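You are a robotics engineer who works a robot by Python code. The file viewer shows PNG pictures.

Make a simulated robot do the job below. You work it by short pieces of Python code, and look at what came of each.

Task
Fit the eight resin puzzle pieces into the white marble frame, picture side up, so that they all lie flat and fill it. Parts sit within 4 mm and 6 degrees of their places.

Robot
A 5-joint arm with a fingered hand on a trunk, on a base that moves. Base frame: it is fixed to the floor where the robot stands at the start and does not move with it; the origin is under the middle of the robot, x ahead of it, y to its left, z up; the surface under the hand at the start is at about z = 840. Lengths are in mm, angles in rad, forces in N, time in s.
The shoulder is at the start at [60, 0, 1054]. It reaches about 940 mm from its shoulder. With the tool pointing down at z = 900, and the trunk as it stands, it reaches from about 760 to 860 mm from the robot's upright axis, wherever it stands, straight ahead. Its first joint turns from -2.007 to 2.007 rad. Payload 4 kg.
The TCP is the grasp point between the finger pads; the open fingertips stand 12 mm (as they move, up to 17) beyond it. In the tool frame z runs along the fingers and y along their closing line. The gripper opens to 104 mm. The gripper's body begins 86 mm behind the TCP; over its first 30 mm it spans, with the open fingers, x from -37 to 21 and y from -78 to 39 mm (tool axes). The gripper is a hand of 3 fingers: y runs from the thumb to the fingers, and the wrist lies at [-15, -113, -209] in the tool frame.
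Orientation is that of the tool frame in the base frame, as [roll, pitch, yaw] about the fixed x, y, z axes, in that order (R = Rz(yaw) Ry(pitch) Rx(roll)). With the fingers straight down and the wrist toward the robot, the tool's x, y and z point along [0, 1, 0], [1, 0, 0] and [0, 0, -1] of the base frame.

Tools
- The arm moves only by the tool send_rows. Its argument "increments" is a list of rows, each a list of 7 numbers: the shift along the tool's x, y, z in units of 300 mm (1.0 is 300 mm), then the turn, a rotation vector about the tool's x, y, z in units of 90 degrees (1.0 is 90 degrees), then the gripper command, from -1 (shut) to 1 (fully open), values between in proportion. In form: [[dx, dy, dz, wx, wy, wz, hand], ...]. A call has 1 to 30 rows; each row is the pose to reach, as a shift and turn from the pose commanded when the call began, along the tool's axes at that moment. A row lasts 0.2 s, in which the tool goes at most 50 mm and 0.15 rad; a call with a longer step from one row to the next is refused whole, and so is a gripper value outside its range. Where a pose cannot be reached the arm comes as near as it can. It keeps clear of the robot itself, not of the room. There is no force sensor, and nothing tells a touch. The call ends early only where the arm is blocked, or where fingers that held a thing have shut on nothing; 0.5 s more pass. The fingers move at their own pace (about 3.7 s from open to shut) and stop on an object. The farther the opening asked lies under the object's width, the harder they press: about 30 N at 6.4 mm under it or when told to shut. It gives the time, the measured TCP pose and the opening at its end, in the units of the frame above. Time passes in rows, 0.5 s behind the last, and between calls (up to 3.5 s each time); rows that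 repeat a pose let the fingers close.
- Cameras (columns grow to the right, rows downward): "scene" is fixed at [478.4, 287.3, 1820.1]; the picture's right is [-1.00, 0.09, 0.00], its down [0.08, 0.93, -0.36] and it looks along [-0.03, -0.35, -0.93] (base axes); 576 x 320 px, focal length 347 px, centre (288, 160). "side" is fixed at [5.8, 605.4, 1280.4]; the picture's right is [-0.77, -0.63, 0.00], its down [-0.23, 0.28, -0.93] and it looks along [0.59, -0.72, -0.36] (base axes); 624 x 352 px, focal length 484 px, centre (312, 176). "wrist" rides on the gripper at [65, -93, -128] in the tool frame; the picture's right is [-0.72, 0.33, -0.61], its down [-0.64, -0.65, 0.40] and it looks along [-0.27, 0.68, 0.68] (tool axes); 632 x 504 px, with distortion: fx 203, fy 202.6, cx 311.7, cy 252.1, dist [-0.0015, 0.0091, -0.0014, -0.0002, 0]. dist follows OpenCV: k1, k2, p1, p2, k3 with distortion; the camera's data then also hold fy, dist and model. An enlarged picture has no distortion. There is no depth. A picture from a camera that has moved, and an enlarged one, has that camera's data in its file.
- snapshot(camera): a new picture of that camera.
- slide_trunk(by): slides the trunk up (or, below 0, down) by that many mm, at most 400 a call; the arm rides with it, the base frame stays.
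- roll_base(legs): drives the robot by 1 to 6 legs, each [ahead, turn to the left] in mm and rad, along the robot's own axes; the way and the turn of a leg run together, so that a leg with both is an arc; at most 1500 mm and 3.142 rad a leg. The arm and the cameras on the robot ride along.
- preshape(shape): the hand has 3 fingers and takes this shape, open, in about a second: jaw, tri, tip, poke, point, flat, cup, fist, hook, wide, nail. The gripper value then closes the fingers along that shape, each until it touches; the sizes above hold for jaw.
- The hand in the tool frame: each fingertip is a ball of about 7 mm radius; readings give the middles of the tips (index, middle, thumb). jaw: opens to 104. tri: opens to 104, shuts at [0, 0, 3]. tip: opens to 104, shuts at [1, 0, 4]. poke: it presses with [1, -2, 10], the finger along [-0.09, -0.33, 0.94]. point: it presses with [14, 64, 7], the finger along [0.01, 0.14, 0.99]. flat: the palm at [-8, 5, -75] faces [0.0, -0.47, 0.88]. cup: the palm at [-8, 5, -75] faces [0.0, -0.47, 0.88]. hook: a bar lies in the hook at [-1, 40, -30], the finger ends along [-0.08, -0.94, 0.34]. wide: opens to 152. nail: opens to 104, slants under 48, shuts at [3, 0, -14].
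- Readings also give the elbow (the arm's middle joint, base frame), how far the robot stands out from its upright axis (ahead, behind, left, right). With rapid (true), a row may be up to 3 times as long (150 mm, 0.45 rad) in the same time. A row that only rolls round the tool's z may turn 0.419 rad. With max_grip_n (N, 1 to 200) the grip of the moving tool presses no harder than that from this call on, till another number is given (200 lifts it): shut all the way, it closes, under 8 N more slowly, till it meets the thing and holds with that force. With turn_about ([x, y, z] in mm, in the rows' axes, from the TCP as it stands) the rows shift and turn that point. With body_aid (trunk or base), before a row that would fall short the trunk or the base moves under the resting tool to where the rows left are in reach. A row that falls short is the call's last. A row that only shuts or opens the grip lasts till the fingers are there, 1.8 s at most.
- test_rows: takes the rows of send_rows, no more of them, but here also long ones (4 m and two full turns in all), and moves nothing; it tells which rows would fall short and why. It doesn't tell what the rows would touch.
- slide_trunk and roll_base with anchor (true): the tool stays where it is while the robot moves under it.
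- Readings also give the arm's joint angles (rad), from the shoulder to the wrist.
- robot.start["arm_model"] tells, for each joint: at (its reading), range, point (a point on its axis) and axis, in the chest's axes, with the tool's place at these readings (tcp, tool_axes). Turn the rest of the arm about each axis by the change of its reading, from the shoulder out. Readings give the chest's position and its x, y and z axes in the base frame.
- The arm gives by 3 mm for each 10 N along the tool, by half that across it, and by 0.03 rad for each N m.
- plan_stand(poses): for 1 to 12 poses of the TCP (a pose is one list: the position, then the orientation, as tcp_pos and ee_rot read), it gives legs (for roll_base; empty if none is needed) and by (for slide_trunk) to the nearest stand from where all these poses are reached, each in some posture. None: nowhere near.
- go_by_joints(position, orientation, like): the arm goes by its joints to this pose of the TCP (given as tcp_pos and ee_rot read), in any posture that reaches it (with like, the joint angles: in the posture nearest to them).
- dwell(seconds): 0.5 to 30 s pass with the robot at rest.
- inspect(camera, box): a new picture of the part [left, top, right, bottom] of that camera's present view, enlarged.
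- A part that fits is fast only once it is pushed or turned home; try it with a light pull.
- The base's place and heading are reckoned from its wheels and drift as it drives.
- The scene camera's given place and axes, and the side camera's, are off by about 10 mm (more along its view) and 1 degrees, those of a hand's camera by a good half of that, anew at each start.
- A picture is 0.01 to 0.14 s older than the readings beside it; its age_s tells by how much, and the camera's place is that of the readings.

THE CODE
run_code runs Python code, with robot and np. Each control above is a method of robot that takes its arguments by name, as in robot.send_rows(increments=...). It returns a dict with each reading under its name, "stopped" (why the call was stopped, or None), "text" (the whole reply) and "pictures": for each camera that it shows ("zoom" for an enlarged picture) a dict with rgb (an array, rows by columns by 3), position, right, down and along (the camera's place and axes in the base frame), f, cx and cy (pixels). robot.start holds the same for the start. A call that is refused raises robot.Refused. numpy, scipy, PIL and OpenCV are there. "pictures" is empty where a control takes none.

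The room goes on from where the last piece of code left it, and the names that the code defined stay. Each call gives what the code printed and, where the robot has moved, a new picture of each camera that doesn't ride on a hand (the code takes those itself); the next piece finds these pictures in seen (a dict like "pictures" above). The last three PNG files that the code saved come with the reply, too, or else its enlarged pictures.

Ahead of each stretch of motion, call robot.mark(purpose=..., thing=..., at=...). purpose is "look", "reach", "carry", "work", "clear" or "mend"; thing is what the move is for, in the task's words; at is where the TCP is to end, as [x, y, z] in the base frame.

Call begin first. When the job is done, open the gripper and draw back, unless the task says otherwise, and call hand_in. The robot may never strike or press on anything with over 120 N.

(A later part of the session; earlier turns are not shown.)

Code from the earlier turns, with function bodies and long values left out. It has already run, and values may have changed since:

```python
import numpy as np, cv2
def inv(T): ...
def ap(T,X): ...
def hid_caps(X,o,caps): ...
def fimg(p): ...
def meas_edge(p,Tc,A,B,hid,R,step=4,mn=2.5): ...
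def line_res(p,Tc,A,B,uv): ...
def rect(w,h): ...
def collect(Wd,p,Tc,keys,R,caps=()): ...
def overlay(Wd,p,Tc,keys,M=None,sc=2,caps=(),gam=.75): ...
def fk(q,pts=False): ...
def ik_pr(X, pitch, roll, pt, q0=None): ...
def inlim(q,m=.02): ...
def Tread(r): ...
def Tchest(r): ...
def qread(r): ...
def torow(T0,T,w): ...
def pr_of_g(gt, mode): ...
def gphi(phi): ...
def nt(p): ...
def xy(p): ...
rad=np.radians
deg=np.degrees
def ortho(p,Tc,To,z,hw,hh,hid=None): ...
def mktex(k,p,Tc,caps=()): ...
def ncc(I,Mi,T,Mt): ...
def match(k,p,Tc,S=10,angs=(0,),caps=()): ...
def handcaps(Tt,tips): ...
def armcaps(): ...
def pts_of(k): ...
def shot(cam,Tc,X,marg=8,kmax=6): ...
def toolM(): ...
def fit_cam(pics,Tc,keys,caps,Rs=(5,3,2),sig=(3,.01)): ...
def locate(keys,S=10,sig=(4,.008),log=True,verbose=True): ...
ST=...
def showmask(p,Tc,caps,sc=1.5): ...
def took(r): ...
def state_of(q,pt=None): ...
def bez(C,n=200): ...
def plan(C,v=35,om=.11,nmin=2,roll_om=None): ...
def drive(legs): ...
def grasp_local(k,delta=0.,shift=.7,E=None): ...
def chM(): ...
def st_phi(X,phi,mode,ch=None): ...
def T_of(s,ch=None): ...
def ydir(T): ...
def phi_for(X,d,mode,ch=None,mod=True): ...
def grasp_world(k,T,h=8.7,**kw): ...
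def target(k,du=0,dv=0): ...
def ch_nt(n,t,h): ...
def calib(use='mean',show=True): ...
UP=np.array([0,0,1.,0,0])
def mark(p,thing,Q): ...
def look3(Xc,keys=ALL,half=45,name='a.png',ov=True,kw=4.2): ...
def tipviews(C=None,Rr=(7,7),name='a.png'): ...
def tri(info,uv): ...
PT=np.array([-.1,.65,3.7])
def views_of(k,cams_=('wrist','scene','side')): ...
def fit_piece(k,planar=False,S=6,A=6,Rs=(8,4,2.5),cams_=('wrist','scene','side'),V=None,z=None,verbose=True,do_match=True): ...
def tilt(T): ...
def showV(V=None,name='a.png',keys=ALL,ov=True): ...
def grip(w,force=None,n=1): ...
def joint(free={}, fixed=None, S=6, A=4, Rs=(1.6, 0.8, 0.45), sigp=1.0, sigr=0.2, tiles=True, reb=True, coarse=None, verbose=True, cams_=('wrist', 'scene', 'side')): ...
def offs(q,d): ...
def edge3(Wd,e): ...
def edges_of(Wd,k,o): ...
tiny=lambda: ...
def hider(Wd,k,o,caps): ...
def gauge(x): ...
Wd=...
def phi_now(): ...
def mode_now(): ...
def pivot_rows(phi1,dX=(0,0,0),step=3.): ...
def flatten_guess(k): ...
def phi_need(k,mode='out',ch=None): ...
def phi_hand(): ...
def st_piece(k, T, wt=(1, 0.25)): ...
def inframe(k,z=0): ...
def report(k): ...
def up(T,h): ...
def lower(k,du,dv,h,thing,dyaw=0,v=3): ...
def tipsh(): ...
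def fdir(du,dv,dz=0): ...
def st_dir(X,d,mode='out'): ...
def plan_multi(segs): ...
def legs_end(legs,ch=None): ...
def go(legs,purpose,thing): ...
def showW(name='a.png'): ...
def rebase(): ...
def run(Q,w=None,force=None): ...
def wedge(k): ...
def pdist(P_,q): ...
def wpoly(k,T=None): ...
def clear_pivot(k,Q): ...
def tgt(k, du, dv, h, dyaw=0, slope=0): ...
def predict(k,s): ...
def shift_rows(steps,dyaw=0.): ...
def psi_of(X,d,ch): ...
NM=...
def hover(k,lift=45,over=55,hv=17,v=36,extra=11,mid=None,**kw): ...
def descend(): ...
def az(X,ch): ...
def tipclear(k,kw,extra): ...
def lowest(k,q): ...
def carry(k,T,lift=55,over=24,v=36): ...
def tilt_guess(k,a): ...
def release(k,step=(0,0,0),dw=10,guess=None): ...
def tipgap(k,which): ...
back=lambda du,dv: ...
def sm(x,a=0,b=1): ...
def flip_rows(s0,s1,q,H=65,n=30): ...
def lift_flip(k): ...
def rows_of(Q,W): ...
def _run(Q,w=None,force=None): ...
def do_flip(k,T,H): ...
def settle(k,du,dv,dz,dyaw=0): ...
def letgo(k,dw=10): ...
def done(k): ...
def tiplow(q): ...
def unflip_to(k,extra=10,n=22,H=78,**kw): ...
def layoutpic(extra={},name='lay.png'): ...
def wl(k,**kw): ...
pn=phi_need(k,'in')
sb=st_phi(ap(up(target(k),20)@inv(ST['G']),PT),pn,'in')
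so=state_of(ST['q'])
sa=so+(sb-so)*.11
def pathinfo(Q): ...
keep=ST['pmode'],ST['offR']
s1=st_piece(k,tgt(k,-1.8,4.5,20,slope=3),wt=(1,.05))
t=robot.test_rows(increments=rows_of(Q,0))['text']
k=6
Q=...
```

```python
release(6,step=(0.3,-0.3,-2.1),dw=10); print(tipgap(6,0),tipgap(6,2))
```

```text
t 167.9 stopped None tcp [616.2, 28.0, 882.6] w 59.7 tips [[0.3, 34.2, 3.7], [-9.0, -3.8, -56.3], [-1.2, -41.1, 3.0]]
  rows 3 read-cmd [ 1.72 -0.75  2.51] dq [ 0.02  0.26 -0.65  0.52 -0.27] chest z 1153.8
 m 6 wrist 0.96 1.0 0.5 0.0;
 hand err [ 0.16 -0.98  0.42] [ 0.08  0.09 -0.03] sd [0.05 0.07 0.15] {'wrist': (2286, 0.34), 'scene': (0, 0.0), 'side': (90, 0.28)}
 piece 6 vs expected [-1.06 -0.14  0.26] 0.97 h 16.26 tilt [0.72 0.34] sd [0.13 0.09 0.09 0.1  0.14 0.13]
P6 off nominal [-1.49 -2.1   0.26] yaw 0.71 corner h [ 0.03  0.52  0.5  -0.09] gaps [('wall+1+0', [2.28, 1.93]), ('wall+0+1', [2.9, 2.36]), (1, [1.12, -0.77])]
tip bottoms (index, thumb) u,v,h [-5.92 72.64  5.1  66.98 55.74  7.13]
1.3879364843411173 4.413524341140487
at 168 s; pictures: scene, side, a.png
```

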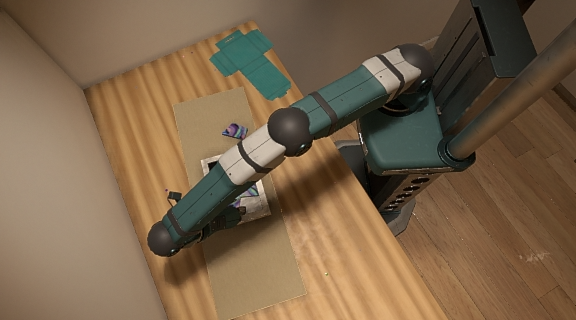

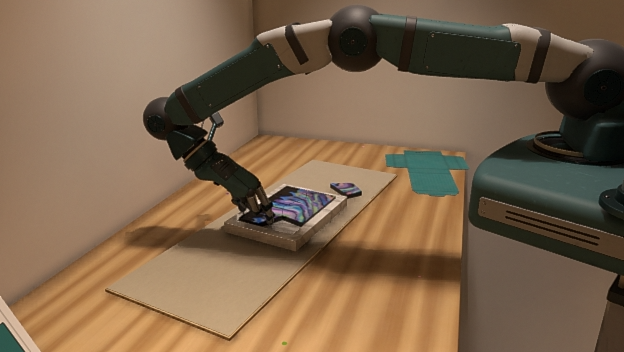

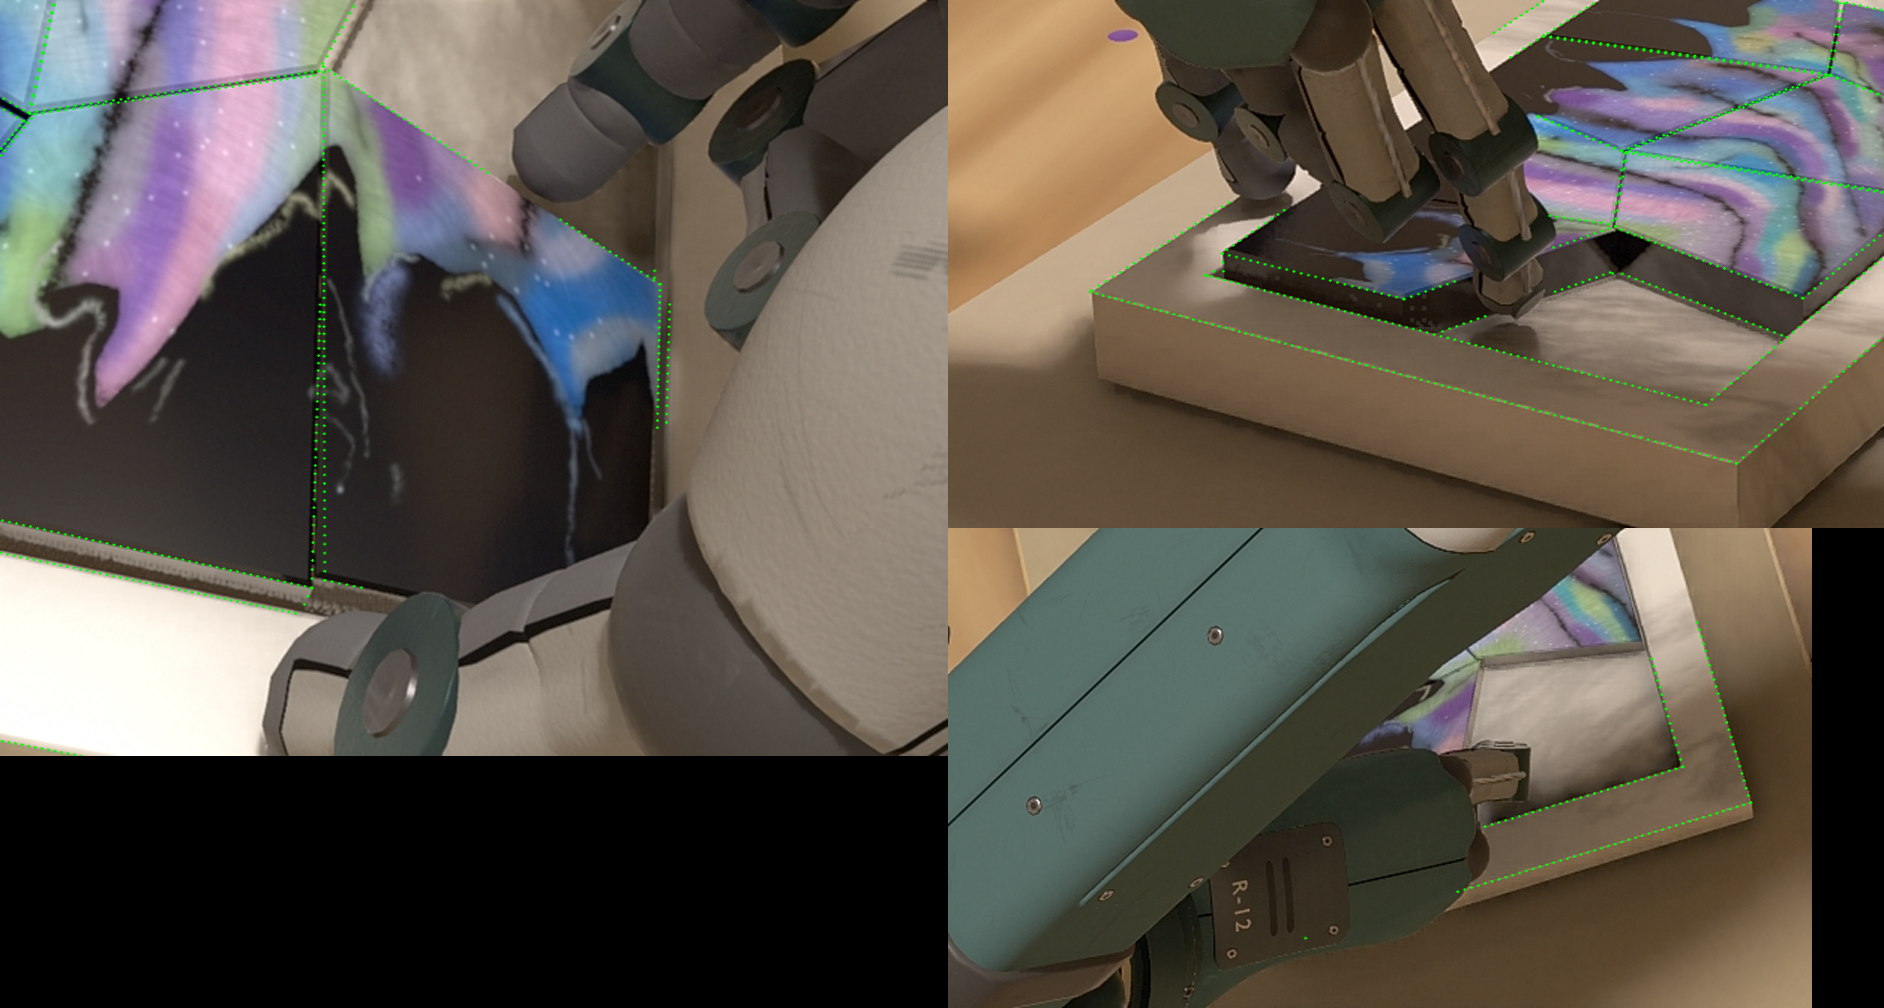

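```python
k=6
done(6); joint({6:3,1:3},S=0,Rs=(1.2,.7,.4)); report(6); gp=tipgap(6,0); print(gp)
Fi=inv(Wd['T']['F']); tl=np.array(ST['r']['fingertips'])[[0,2]]; tl[:,0]=0
s0=state_of(ST['q']); P0=ap(Fi@T_of(s0),tl)
def st_idx(dp,d):
    s=s0.copy(); s[3]+=rad(dp); P=ap(Fi@T_of(s),tl); e=P0[0]+d-P[0]; s[:3]+=chM()[:3,:3].T@fdir(*e); return s
for dp in (-2.5,2.5):
    s=st_idx(dp,np.array([0,0,-2.3])); print(dp,ap(Fi@T_of(s),tl)-P0)
```

```text
hand err [0.05 0.03 0.05] [ 0.08  0.1  -0.01] sd [0.06 0.08 0.13] {'wrist': (2454, 0.34), 'scene': (0, 0.0), 'side': (131, 0.19)}
 piece 6 vs expected [-0.09  0.13  0.  ] -0.61 h 16.00 tilt [0. 0.] sd [0.11 0.07 0.12]
 piece 1 vs expected [ 0.16 -0.14  0.  ] 0.23 h 16.00 tilt [0. 0.] sd [0.06 0.08 0.07]
P6 off nominal [-1.55 -1.95  0.  ] yaw 0.11 corner h [0. 0. 0. 0.] gaps [('wall+1+0', [2.11, 2.13]), ('wall+0+1', [2.58, 2.52]), (1, [1.06, 0.15])]
1.161946531721454
-2.5 [[-0.   -0.   -2.3 ]
 [-0.19 -0.06  0.52]]
2.5 [[-0.   -0.   -2.3 ]
 [ 0.07  0.02 -5.13]]
at 168 s; pictures: 1087_zoom.png, 1088_zoom.png, 1089_zoom.png
```

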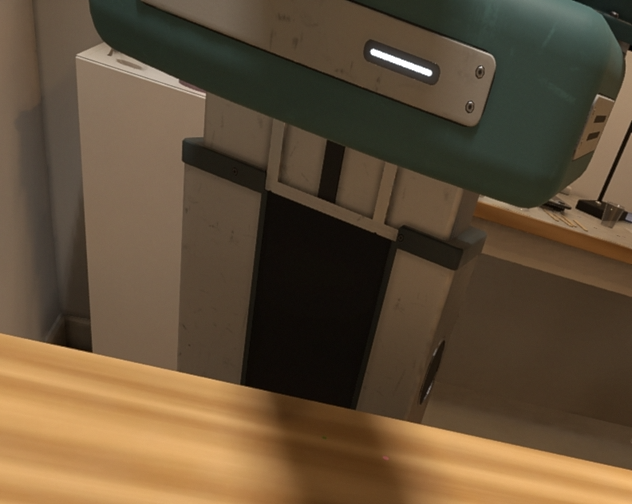

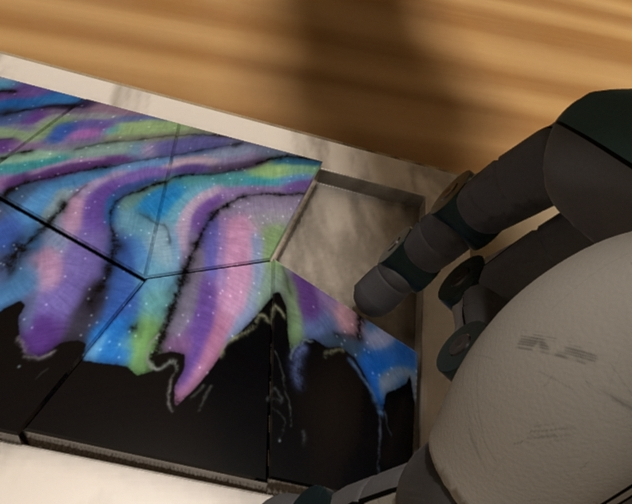

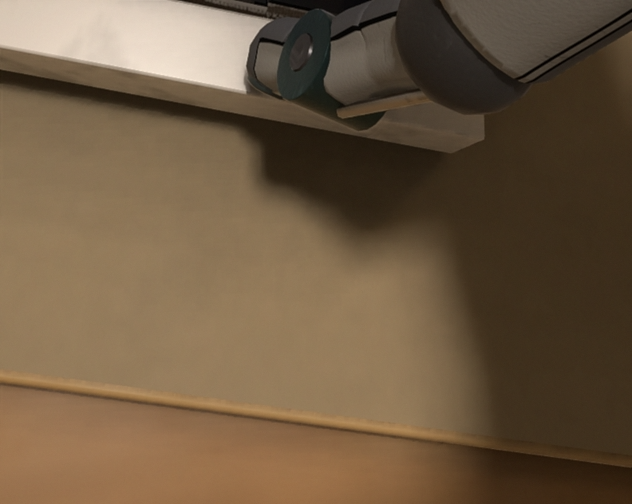

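```python
Q=[];q=ST['q']
for d in ((0.2,0,-2.3),(2.2,-.2,-2.4),(4.0,-.3,-2.4)):
    s=st_idx(-2.5,np.array(d)); q=ik_pr(s[:3],s[3],s[4],PT,q); assert inlim(q); Q.append(q)
mark('work',NM[6]+', pushed home against the frame',Q); run(Q)
Wd['T'][6]=target(6,0.2,-1.9)
joint({6:3,1:3},S=3,A=1,Rs=(2,1.2,.7,.4)); report(6); report(1); tipsh(); print(tipgap(6,0)); showV()
```

```text
t 169.0 stopped None tcp [619.3, 29.5, 878.5] w 60.1 tips [[0.7, 36.2, 3.2], [-9.5, -4.1, -51.1], [-0.6, -38.9, 3.7]]
  rows 3 read-cmd [ 1.04  0.36 -0.49] dq [-0.03  0.26 -0.57  0.47 -0.15] chest z 1153.9
 m 6 wrist 0.96 0.0 1.5 0.0; m 1 wrist 0.99 -0.5 -0.5 0.0;
 hand err [-0.05  0.35 -0.6 ] [-0.05  0.04  0.03] sd [0.05 0.07 0.12] {'wrist': (2443, 0.27), 'scene': (0, 0.0), 'side': (126, 0.21)}
 piece 6 vs expected [-1.16 -0.32  0.  ] -0.0 h 16.00 tilt [0. 0.] sd [0.11 0.07 0.12]
 piece 1 vs expected [-0.09  0.22  0.  ] 0.18 h 16.00 tilt [0. 0.] sd [0.07 0.09 0.08]
P6 off nominal [-1.   -1.98  0.  ] yaw -0.00 corner h [0. 0. 0. 0.] gaps [('wall+1+0', [1.52, 1.61]), ('wall+0+1', [2.58, 2.61]), (1, [0.55, -0.01])]
P1 off nominal [-0.73 -1.32  0.  ] yaw -0.28 corner h [0. 0. 0. 0.] gaps [('wall+1+0', [1.21, 1.42]), (8, [0.44, 0.56]), (5, [0.53, 0.46]), (6, [-0.01, 0.55])]
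tip bottoms (index, thumb) u,v,h [-2.   72.85  1.97 71.04 55.62  6.91]
0.06856913549788768
at 169 s; pictures: scene, side, a.png
```

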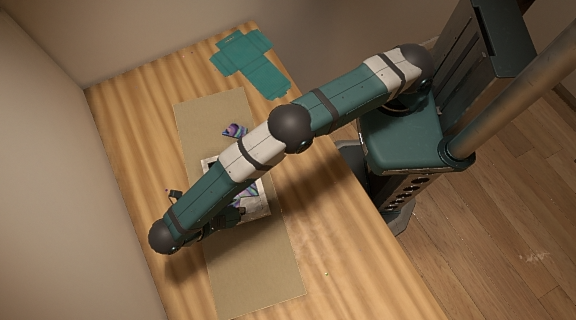

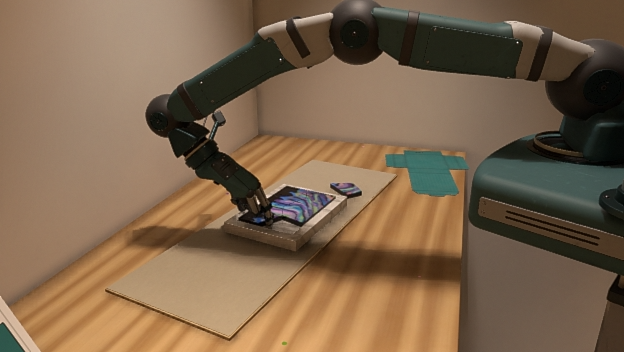

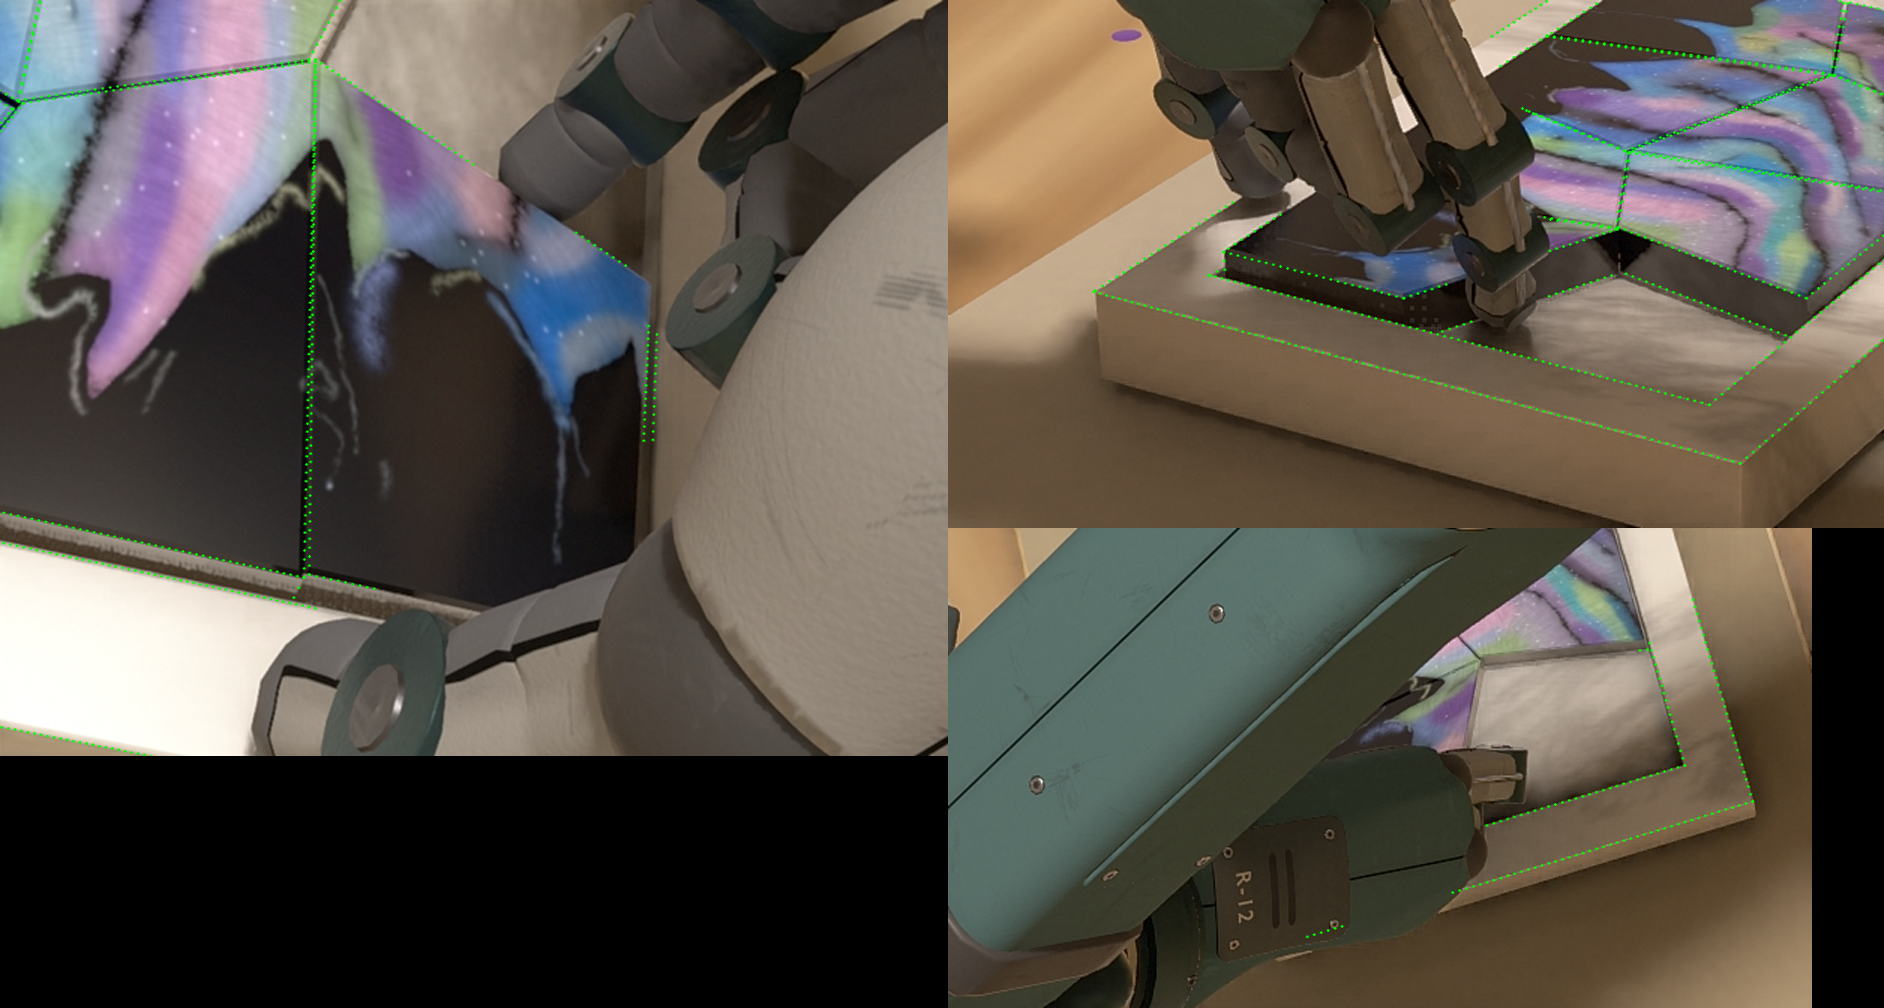

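```python
Q=shift_rows([(1.2,0,0.2),(2.4,0,0.3)])
mark('work',NM[6]+', pushed home against the frame',Q); run(Q)
Wd['T'][6]=target(6,0.3,-1.9)
joint({6:3,1:3},S=3,A=1,Rs=(2,1.2,.7,.4)); report(6); report(1); tipsh(); print(tipgap(6,0)); showV()
```

```text
t 169.9 stopped None tcp [622.1, 30.1, 879.6] w 58.7 tips [[-0.7, 37.2, 4.1], [-9.5, -4.1, -51.1], [0.2, -36.1, 3.9]]
  rows 2 read-cmd [1.48 0.48 0.31] dq [-0.05  0.35 -0.64  0.44 -0.27] chest z 1153.9
 m 6 wrist 0.96 0.0 0.5 1.0; m 1 wrist 1.0 0.0 -0.5 0.0;
 hand err [-0.13  0.14 -0.58] [ 0.02 -0.    0.06] sd [0.05 0.07 0.12] {'wrist': (2449, 0.27), 'scene': (0, 0.0), 'side': (126, 0.17)}
 piece 6 vs expected [-0.17 -0.03  0.  ] 0.22 h 16.00 tilt [0. 0.] sd [0.11 0.07 0.12]
 piece 1 vs expected [ 0.12 -0.08  0.  ] 0.15 h 16.00 tilt [0. 0.] sd [0.06 0.08 0.08]
P6 off nominal [ 0.13 -1.9   0.  ] yaw 0.22 corner h [0. 0. 0. 0.] gaps [('wall+1+0', [0.47, 0.42]), ('wall+0+1', [2.56, 2.41]), (1, [0.58, -0.08])]
P1 off nominal [-0.63 -1.42  0.  ] yaw -0.13 corner h [0. 0. 0. 0.] gaps [('wall+1+0', [1.18, 1.24]), (8, [0.45, 0.44]), (5, [0.58, 0.42]), (6, [-0.08, 0.57])]
tip bottoms (index, thumb) u,v,h [ 0.98 72.86  1.71 72.66 55.93  6.6 ]
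-0.0880463312685178
at 170 s; pictures: scene, side, a.png
```

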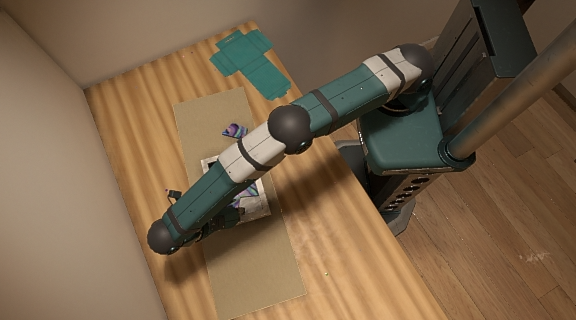

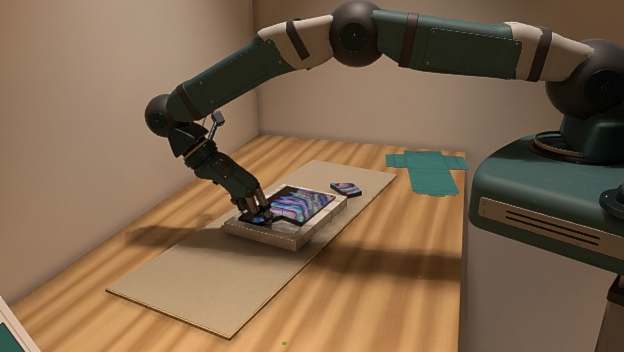

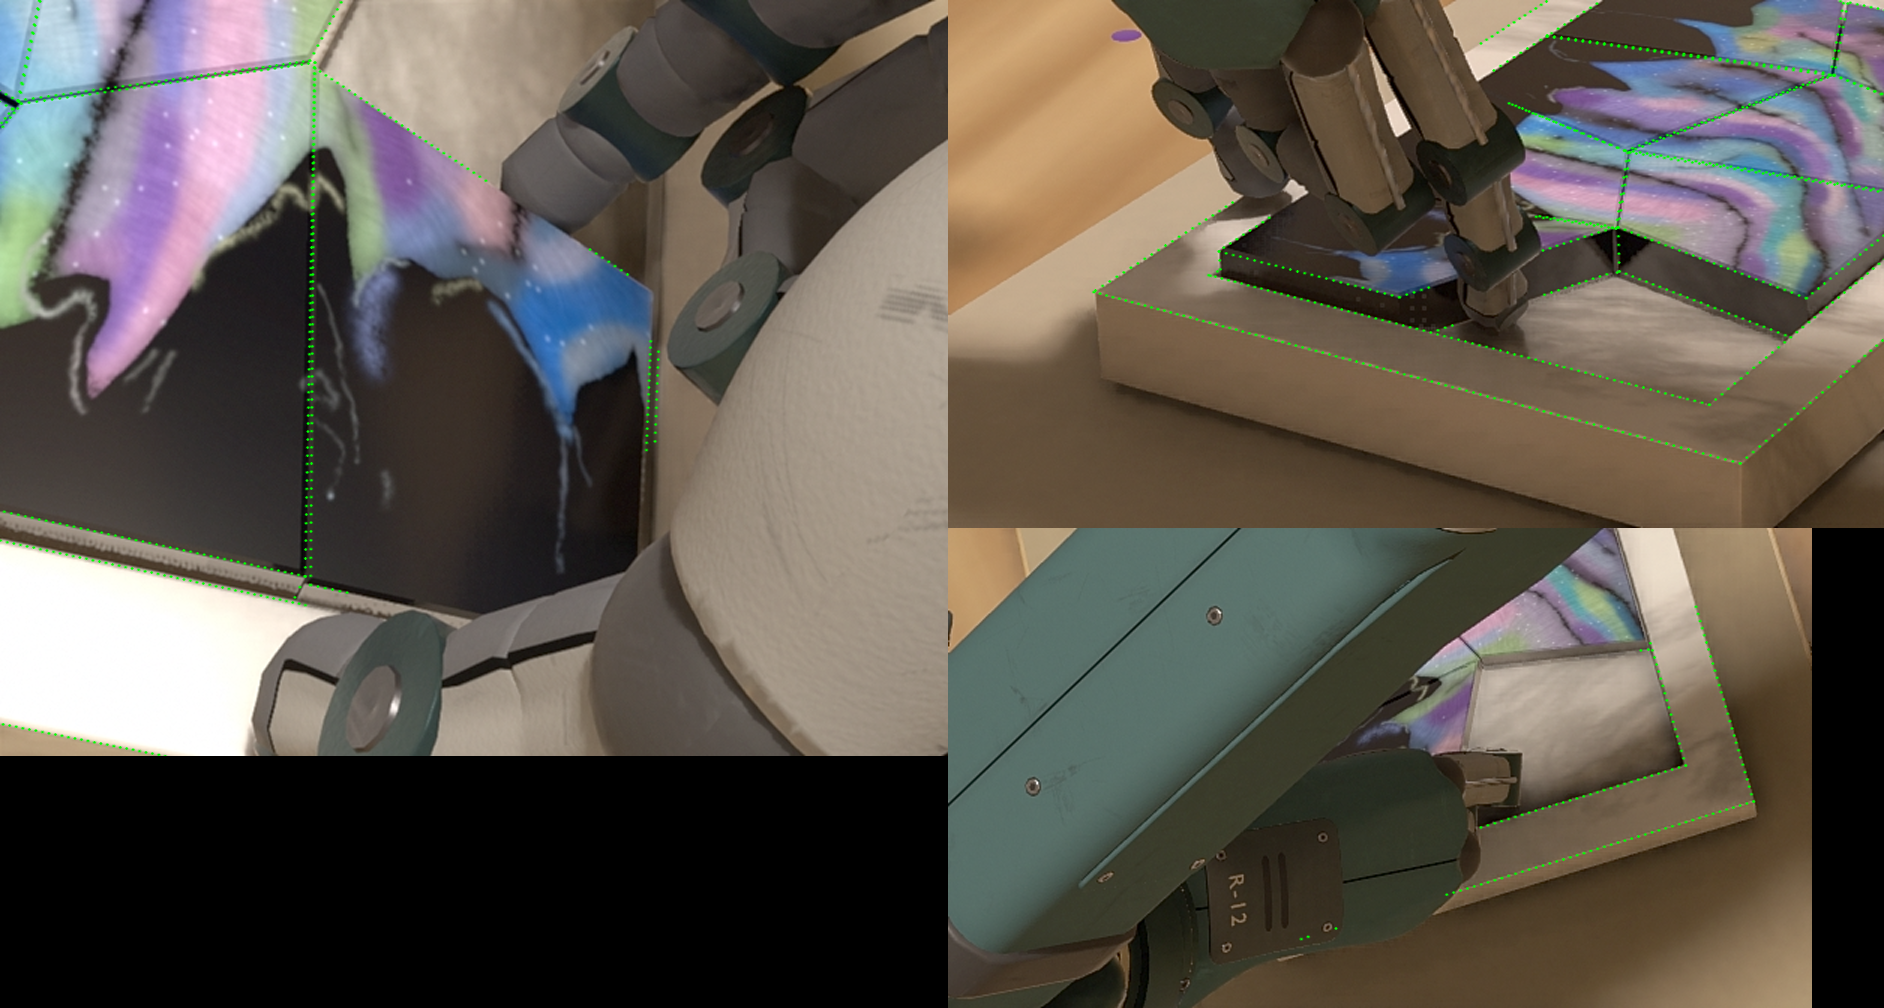

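```python
k=4
keep=Wd['T'][4].copy(); Wd['T'][4]=target(4,0.4,-1.0); report(4); Wd['T'][4]=keep
kw=dict(shift=0.4,h=8.2); extra=10
for sl in (0,3.5):
    Xg,d,w,mg=grasp_world(k,up(target(k),8),**kw); print('place phi',deg(phi_for(Xg,d,'out')))
ST['pmode']='out'; Xg,d,w,mg=grasp_world(k,Wd['T'][k],**kw); ST['gr']=(k,kw); sg=st_dir(Xg,d); print('phi',deg(phi_for(Xg,d,'out')),w,mg)
s0=state_of(ST['q']); S0=[s0+back(-2.6,.6)+UP*.8,s0+back(-3.5,.8)+UP*6,s0+back(-3.5,.8)+UP*16]; Q0=[ik_pr(s[:3],s[3],s[4],PT,ST['q']) for s in S0]
n=18
while True:
    try: Q=Q0+flip_rows(S0[-1],sg+UP*22,Q0[-1],H=50,n=n); break
    except AssertionError:
        n+=1; assert n<34
print(len(Q),[(round(tiplow(q)),round(float(ap(inv(Wd['T']['F'])@chM()@fk(q),PT)[1]))) for q in Q]); print(robot.test_rows(increments=rows_of(Q[:30],60))['text'])
```

```text
P4 off nominal [ 0.4 -1.   0. ] yaw 0.00 corner h [0. 0. 0. 0.] gaps [('wall-1+0', [0.93, 0.96]), ('wall+0+1', [1.57, 1.62]), (5, [2.1, 1.85]), (6, [1.0, 1.05])]
place phi -19.603433981187884
place phi -19.603433981187884
phi -20.82588190397585 62.28585227482397 12.914413657668412
33 [(16, 65), (21, 65), (31, 65), (37, 63), (41, 57), (43, 48), (45, 40), (46, 31), (47, 22), (47, 14), (46, 5), (46, -4), (45, -12), (44, -21), (44, -29), (44, -38), (44, -47), (45, -55), (47, -64), (48, -73), (50, -81), (52, -90), (52, -98), (51, -107), (48, -116), (45, -124), (40, -133), (36, -141), (31, -150), (27, -159), (24, -167), (22, -173), (21, -176)]
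every row is in reach
fingertips at the last pose, as now bent (base frame): [[623.0, -220.0, 887.0], [580.0, -224.0, 941.0], [555.0, -194.0, 891.0]]
at 170 s; pictures: scene, side
```

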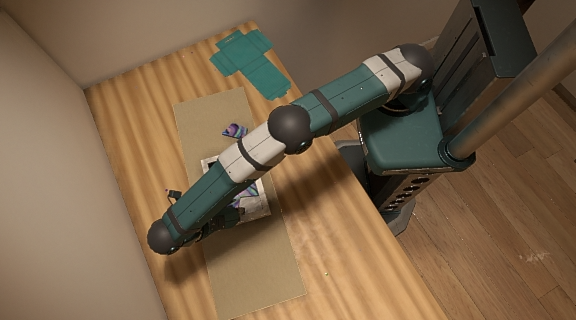

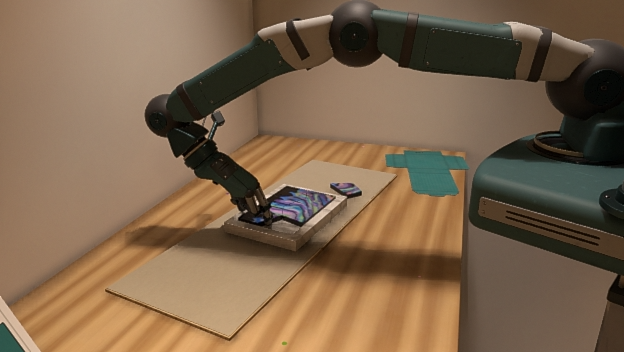

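```python
mark('clear',NM[6],Q[:3]); run(Q[:3])
mark('reach',NM[k],Q[3:]); run(Q[3:],np.r_[[ST['w']]*2,[w+extra]*(len(Q)-5)])
joint({k:3},S=6,A=2,sigp=3,sigr=.4,Rs=(4,3,2,1.2,.7,.4),coarse=[k]); showV(); print(tipclear(k,kw,10))
joint({6:3,1:3,5:3},S=0,cams_=('scene','side'),reb=False,Rs=(1.2,1,.7,.4)); [report(j) for j in (6,1,5)]
```

```text
t 171.0 stopped None tcp [619.0, 30.2, 895.1] w 59.6 tips [[-0.7, 37.2, 4.1], [-9.9, -3.3, -47.2], [-0.9, -37.9, 3.4]]
  rows 3 read-cmd [ 1.98  0.49 -0.19] dq [ 0.09  0.49 -1.09  0.81 -0.27] chest z 1153.8
t 178.0 stopped None tcp [586.8, -226.6, 883.3] w 70.6 tips [[-0.7, 42.1, 4.3], [-8.7, -3.5, -47.1], [0.2, -45.1, 3.4]]
  rows 30 read-cmd [ 3.37 -1.62  1.09] dq [-0.11  0.09 -0.3  -0.11 -0.39] chest z 1153.8
 m 4 0.91 -2.0 1.5; m 4 wrist 0.92 0.5 0.0 -1.0;
 hand err [1.3  1.55 0.62] [-0.4  -0.28 -0.02] sd [0.07 0.08 0.18] {'wrist': (1836, 0.31), 'scene': (117, 0.52), 'side': (136, 0.61)}
 piece 4 vs expected [-0.57 -0.1   0.  ] -0.25 h 0.00 tilt [0. 0.] sd [0.11 0.11 0.12]
(np.float64(27.574977596335124), np.float64(62.28585227482397))

 hand err [0. 0. 0.] [-0.4  -0.28 -0.  ] sd [1. 1. 1.] {'scene': (346, 0.26), 'side': (432, 0.21)}
 piece 6 vs expected [ 0.12 -0.16  0.  ] -0.46 h 16.00 tilt [0. 0.] sd [0.07 0.08 0.1 ]
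 piece 1 vs expected [0.07 0.03 0.  ] -0.24 h 16.00 tilt [0. 0.] sd [0.15 0.13 0.18]
 piece 5 vs expected [-0.11  0.02  0.  ] -0.09 h 16.00 tilt [0. 0.] sd [0.11 0.08 0.11]
P6 off nominal [ 0.22 -2.07  0.  ] yaw -0.24 corner h [0. 0. 0. 0.] gaps [('wall+1+0', [0.2, 0.44]), ('wall+0+1', [2.6, 2.82]), (1, [0.31, -0.08])]
P1 off nominal [-0.56 -1.41  0.  ] yaw -0.38 corner h [0. 0. 0. 0.] gaps [('wall+1+0', [1.0, 1.3]), (8, [0.34, 0.54]), (5, [0.75, 0.69]), (6, [-0.09, 0.31])]
P5 off nominal [ 0.14 -2.01  0.  ] yaw -0.34 corner h [0. 0. 0. 0.] gaps [('wall-1+0', [0.52, 0.96]), (2, [-0.15, 0.01]), (1, [0.69, 0.75])]
at 178 s; pictures: scene, side, a.png
```

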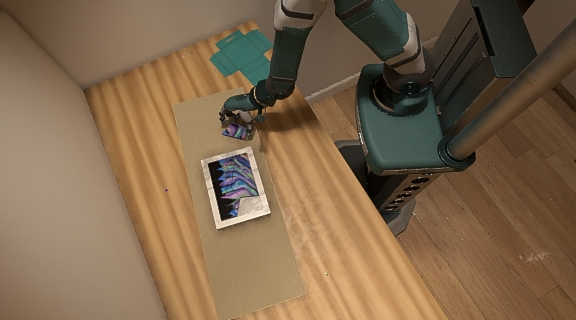

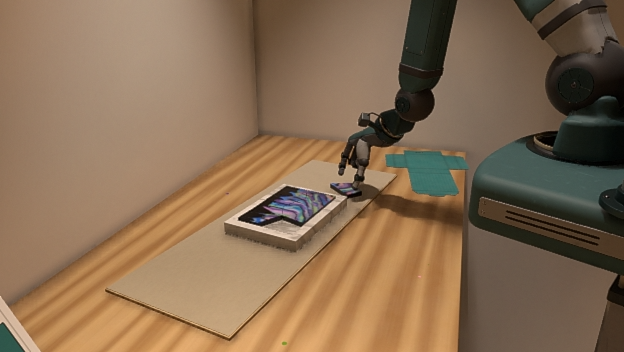

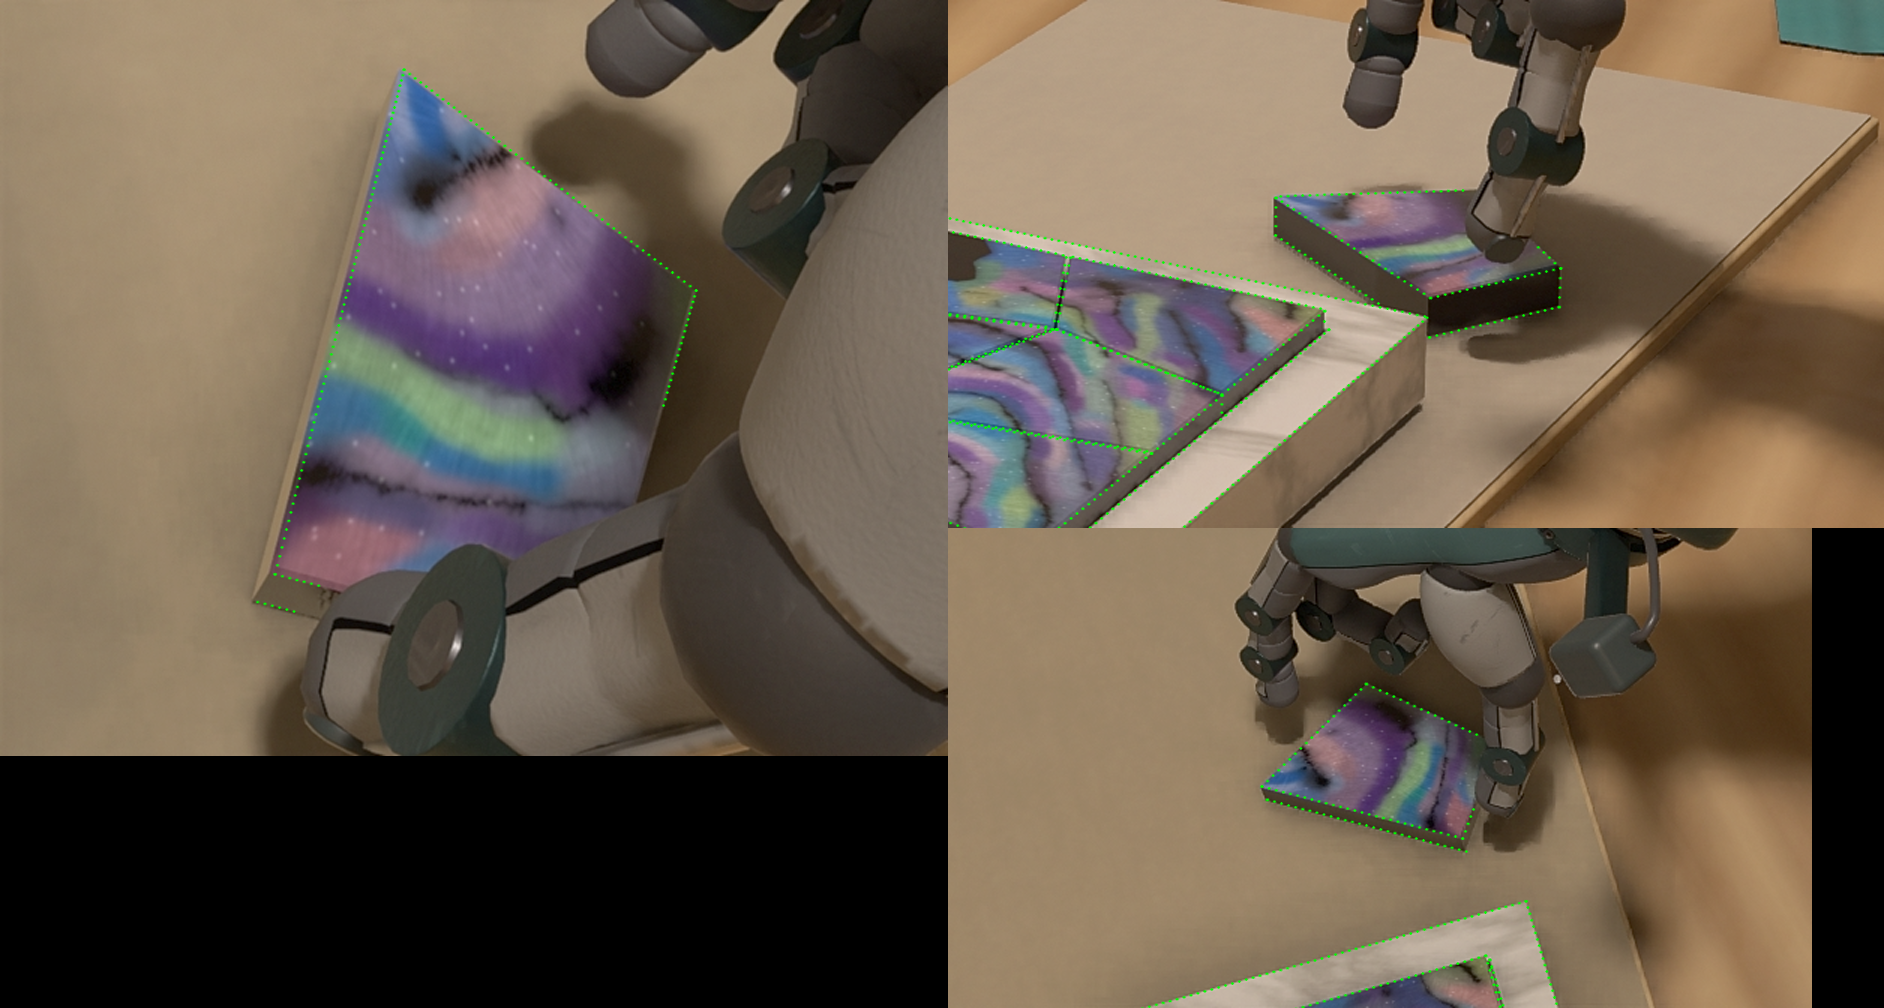

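```python
Wd['T'][4]=keep.copy(); joint({4:3},S=0,cams_=('scene','side'),reb=False,Rs=(1.2,.7,.4)); joint({4:3},S=0,Rs=(1,.7,.4,.4))
ST['gr']=(4,dict(shift=0.3,h=8.2)); descend(); showV()
```

```text
hand err [0. 0. 0.] [-0.4  -0.28 -0.  ] sd [1. 1. 1.] {'scene': (118, 0.29), 'side': (138, 0.16)}
 piece 4 vs expected [-0.03 -0.1   0.  ] 0.17 h 0.00 tilt [0. 0.] sd [0.11 0.14 0.14]

 hand err [ 0.08  0.03 -0.07] [-0.4  -0.31  0.03] sd [0.07 0.08 0.17] {'wrist': (1824, 0.29), 'scene': (116, 0.38), 'side': (138, 0.46)}
 piece 4 vs expected [-0.44  0.07  0.  ] -0.32 h 0.00 tilt [0. 0.] sd [0.1  0.11 0.12]
t 179.5 stopped None tcp [584.4, -226.3, 860.8] w 70.6 tips [[-0.7, 42.1, 4.3], [-8.7, -3.5, -47.1], [0.2, -45.1, 3.4]]
  rows 6 read-cmd [2.87 0.36 1.15] dq [-0.13 -0.03 -0.22 -0.05 -0.5 ] chest z 1153.8

 hand err [0.09 0.05 0.69] [-0.28 -0.15  0.2 ] sd [0.05 0.08 0.18] {'wrist': (1873, 0.31), 'scene': (114, 0.41), 'side': (102, 0.26)}
 piece 4 vs expected [ 0.3  -0.22  0.  ] 0.45 h 0.00 tilt [0. 0.] sd [0.1  0.1  0.14]
contact line toward wide end of COM 0.44 height 8.89 along -0.33 off bisector -0.2
at 180 s; pictures: scene, side, a.png
```

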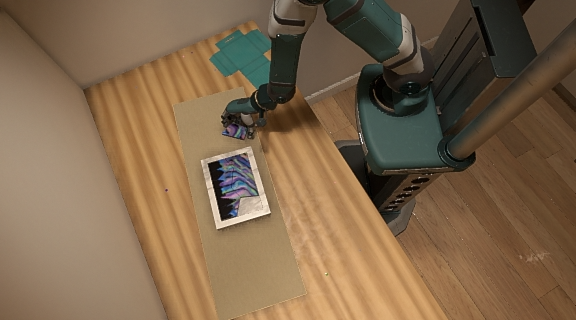

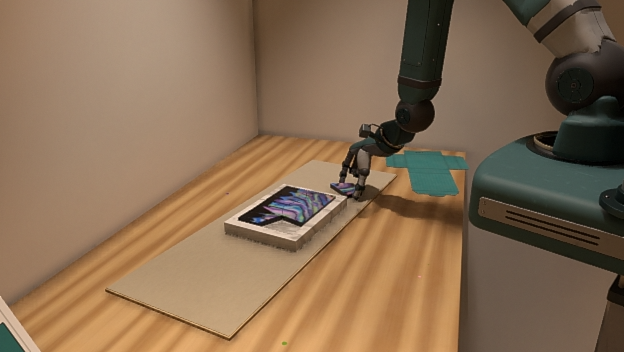

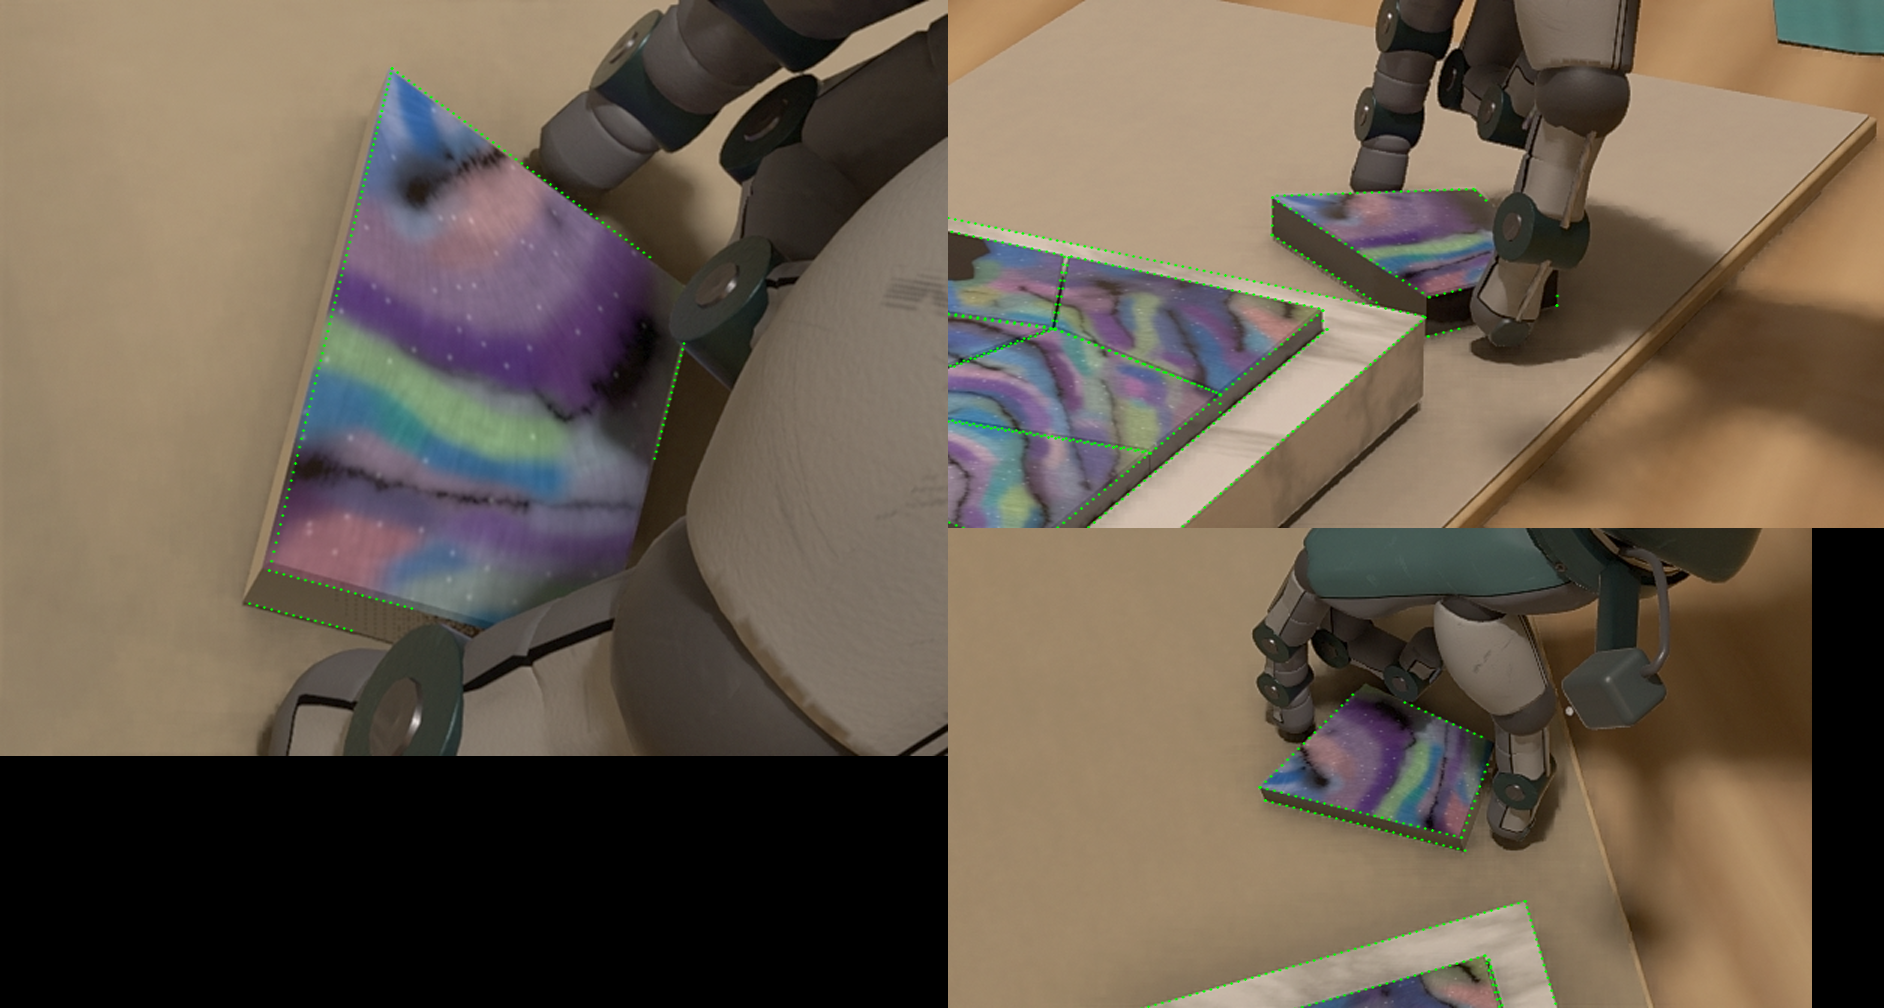

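```python
k=4
Q=shift_rows([(0,0,-0.5)]*2); r=run(Q,[ST['w'],0],5)
joint({k:3},S=3,A=2); wedge(k)
ST['held']=k; ST['G']=inv(toolM())@Wd['T'][k]
pn=phi_need(k); print('need',deg(pn),'now',deg(phi_now()))
assert r['gripper_width']>54
so=state_of(ST['q']); Q=plan([so+UP*10,so+UP*24],v=14); mark('carry',NM[k],Q); run(Q)
joint({k:6},A=3,S=4,Rs=(3,2,1.2,.7,.4)); wedge(k); print('need',deg(phi_need(k)),'have',deg(phi_hand())); showV()
```

```text
t 181.0 stopped None tcp [584.4, -226.4, 860.3] w 58.1 tips [[0.6, 35.8, 4.0], [-9.4, -5.2, -52.5], [0.6, -35.7, 3.7]]
  rows 2 read-cmd [2.87 0.26 1.15] dq [-0.13 -0.02 -0.19  0.03 -0.5 ] chest z 1153.8
 m 4 wrist 0.91 1.5 0.5 0.0;
 hand err [ 0.32 -0.    0.03] [-0.25 -0.09  0.15] sd [0.06 0.08 0.15] {'wrist': (1831, 0.37), 'scene': (96, 0.46), 'side': (93, 0.41)}
 piece 4 vs expected [0.64 0.91 0.  ] 0.66 h 0.00 tilt [0. 0.] sd [0.11 0.15 0.13]
contact line toward wide end of COM -0.47 height 8.42 along -0.10 off bisector -0.8
need -20.385707975854597 now -20.740703086480423
t 182.3 stopped None tcp [584.6, -227.8, 885.6] w 58.1 tips [[0.6, 35.8, 4.0], [-9.3, -3.5, -56.9], [0.6, -35.7, 3.7]]
  rows 4 read-cmd [ 3.07 -1.14  2.45] dq [-0.07 -0.13 -0.24  0.12 -0.5 ] chest z 1153.8
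 m 4 wrist 0.93 1.0 0.0 -1.0;
 hand err [-0.45 -0.53  0.62] [-0.33  0.07 -0.19] sd [0.06 0.08 0.16] {'wrist': (1780, 0.28), 'scene': (97, 0.09), 'side': (108, 0.15)}
 piece 4 vs expected [ 0.11 -0.15  0.23] -1.26 h 24.22 tilt [-1.47 -0.08] sd [0.09 0.14 0.11 0.08 0.14 0.08]
 pinch in piece [-2.94  2.63  8.75] phi in hand -21.9
contact line toward wide end of COM -1.41 height 8.75 along -0.29 off bisector 0.3
need -19.22293437972422 have -21.904417138880696
at 182 s; pictures: scene, side, a.png
```

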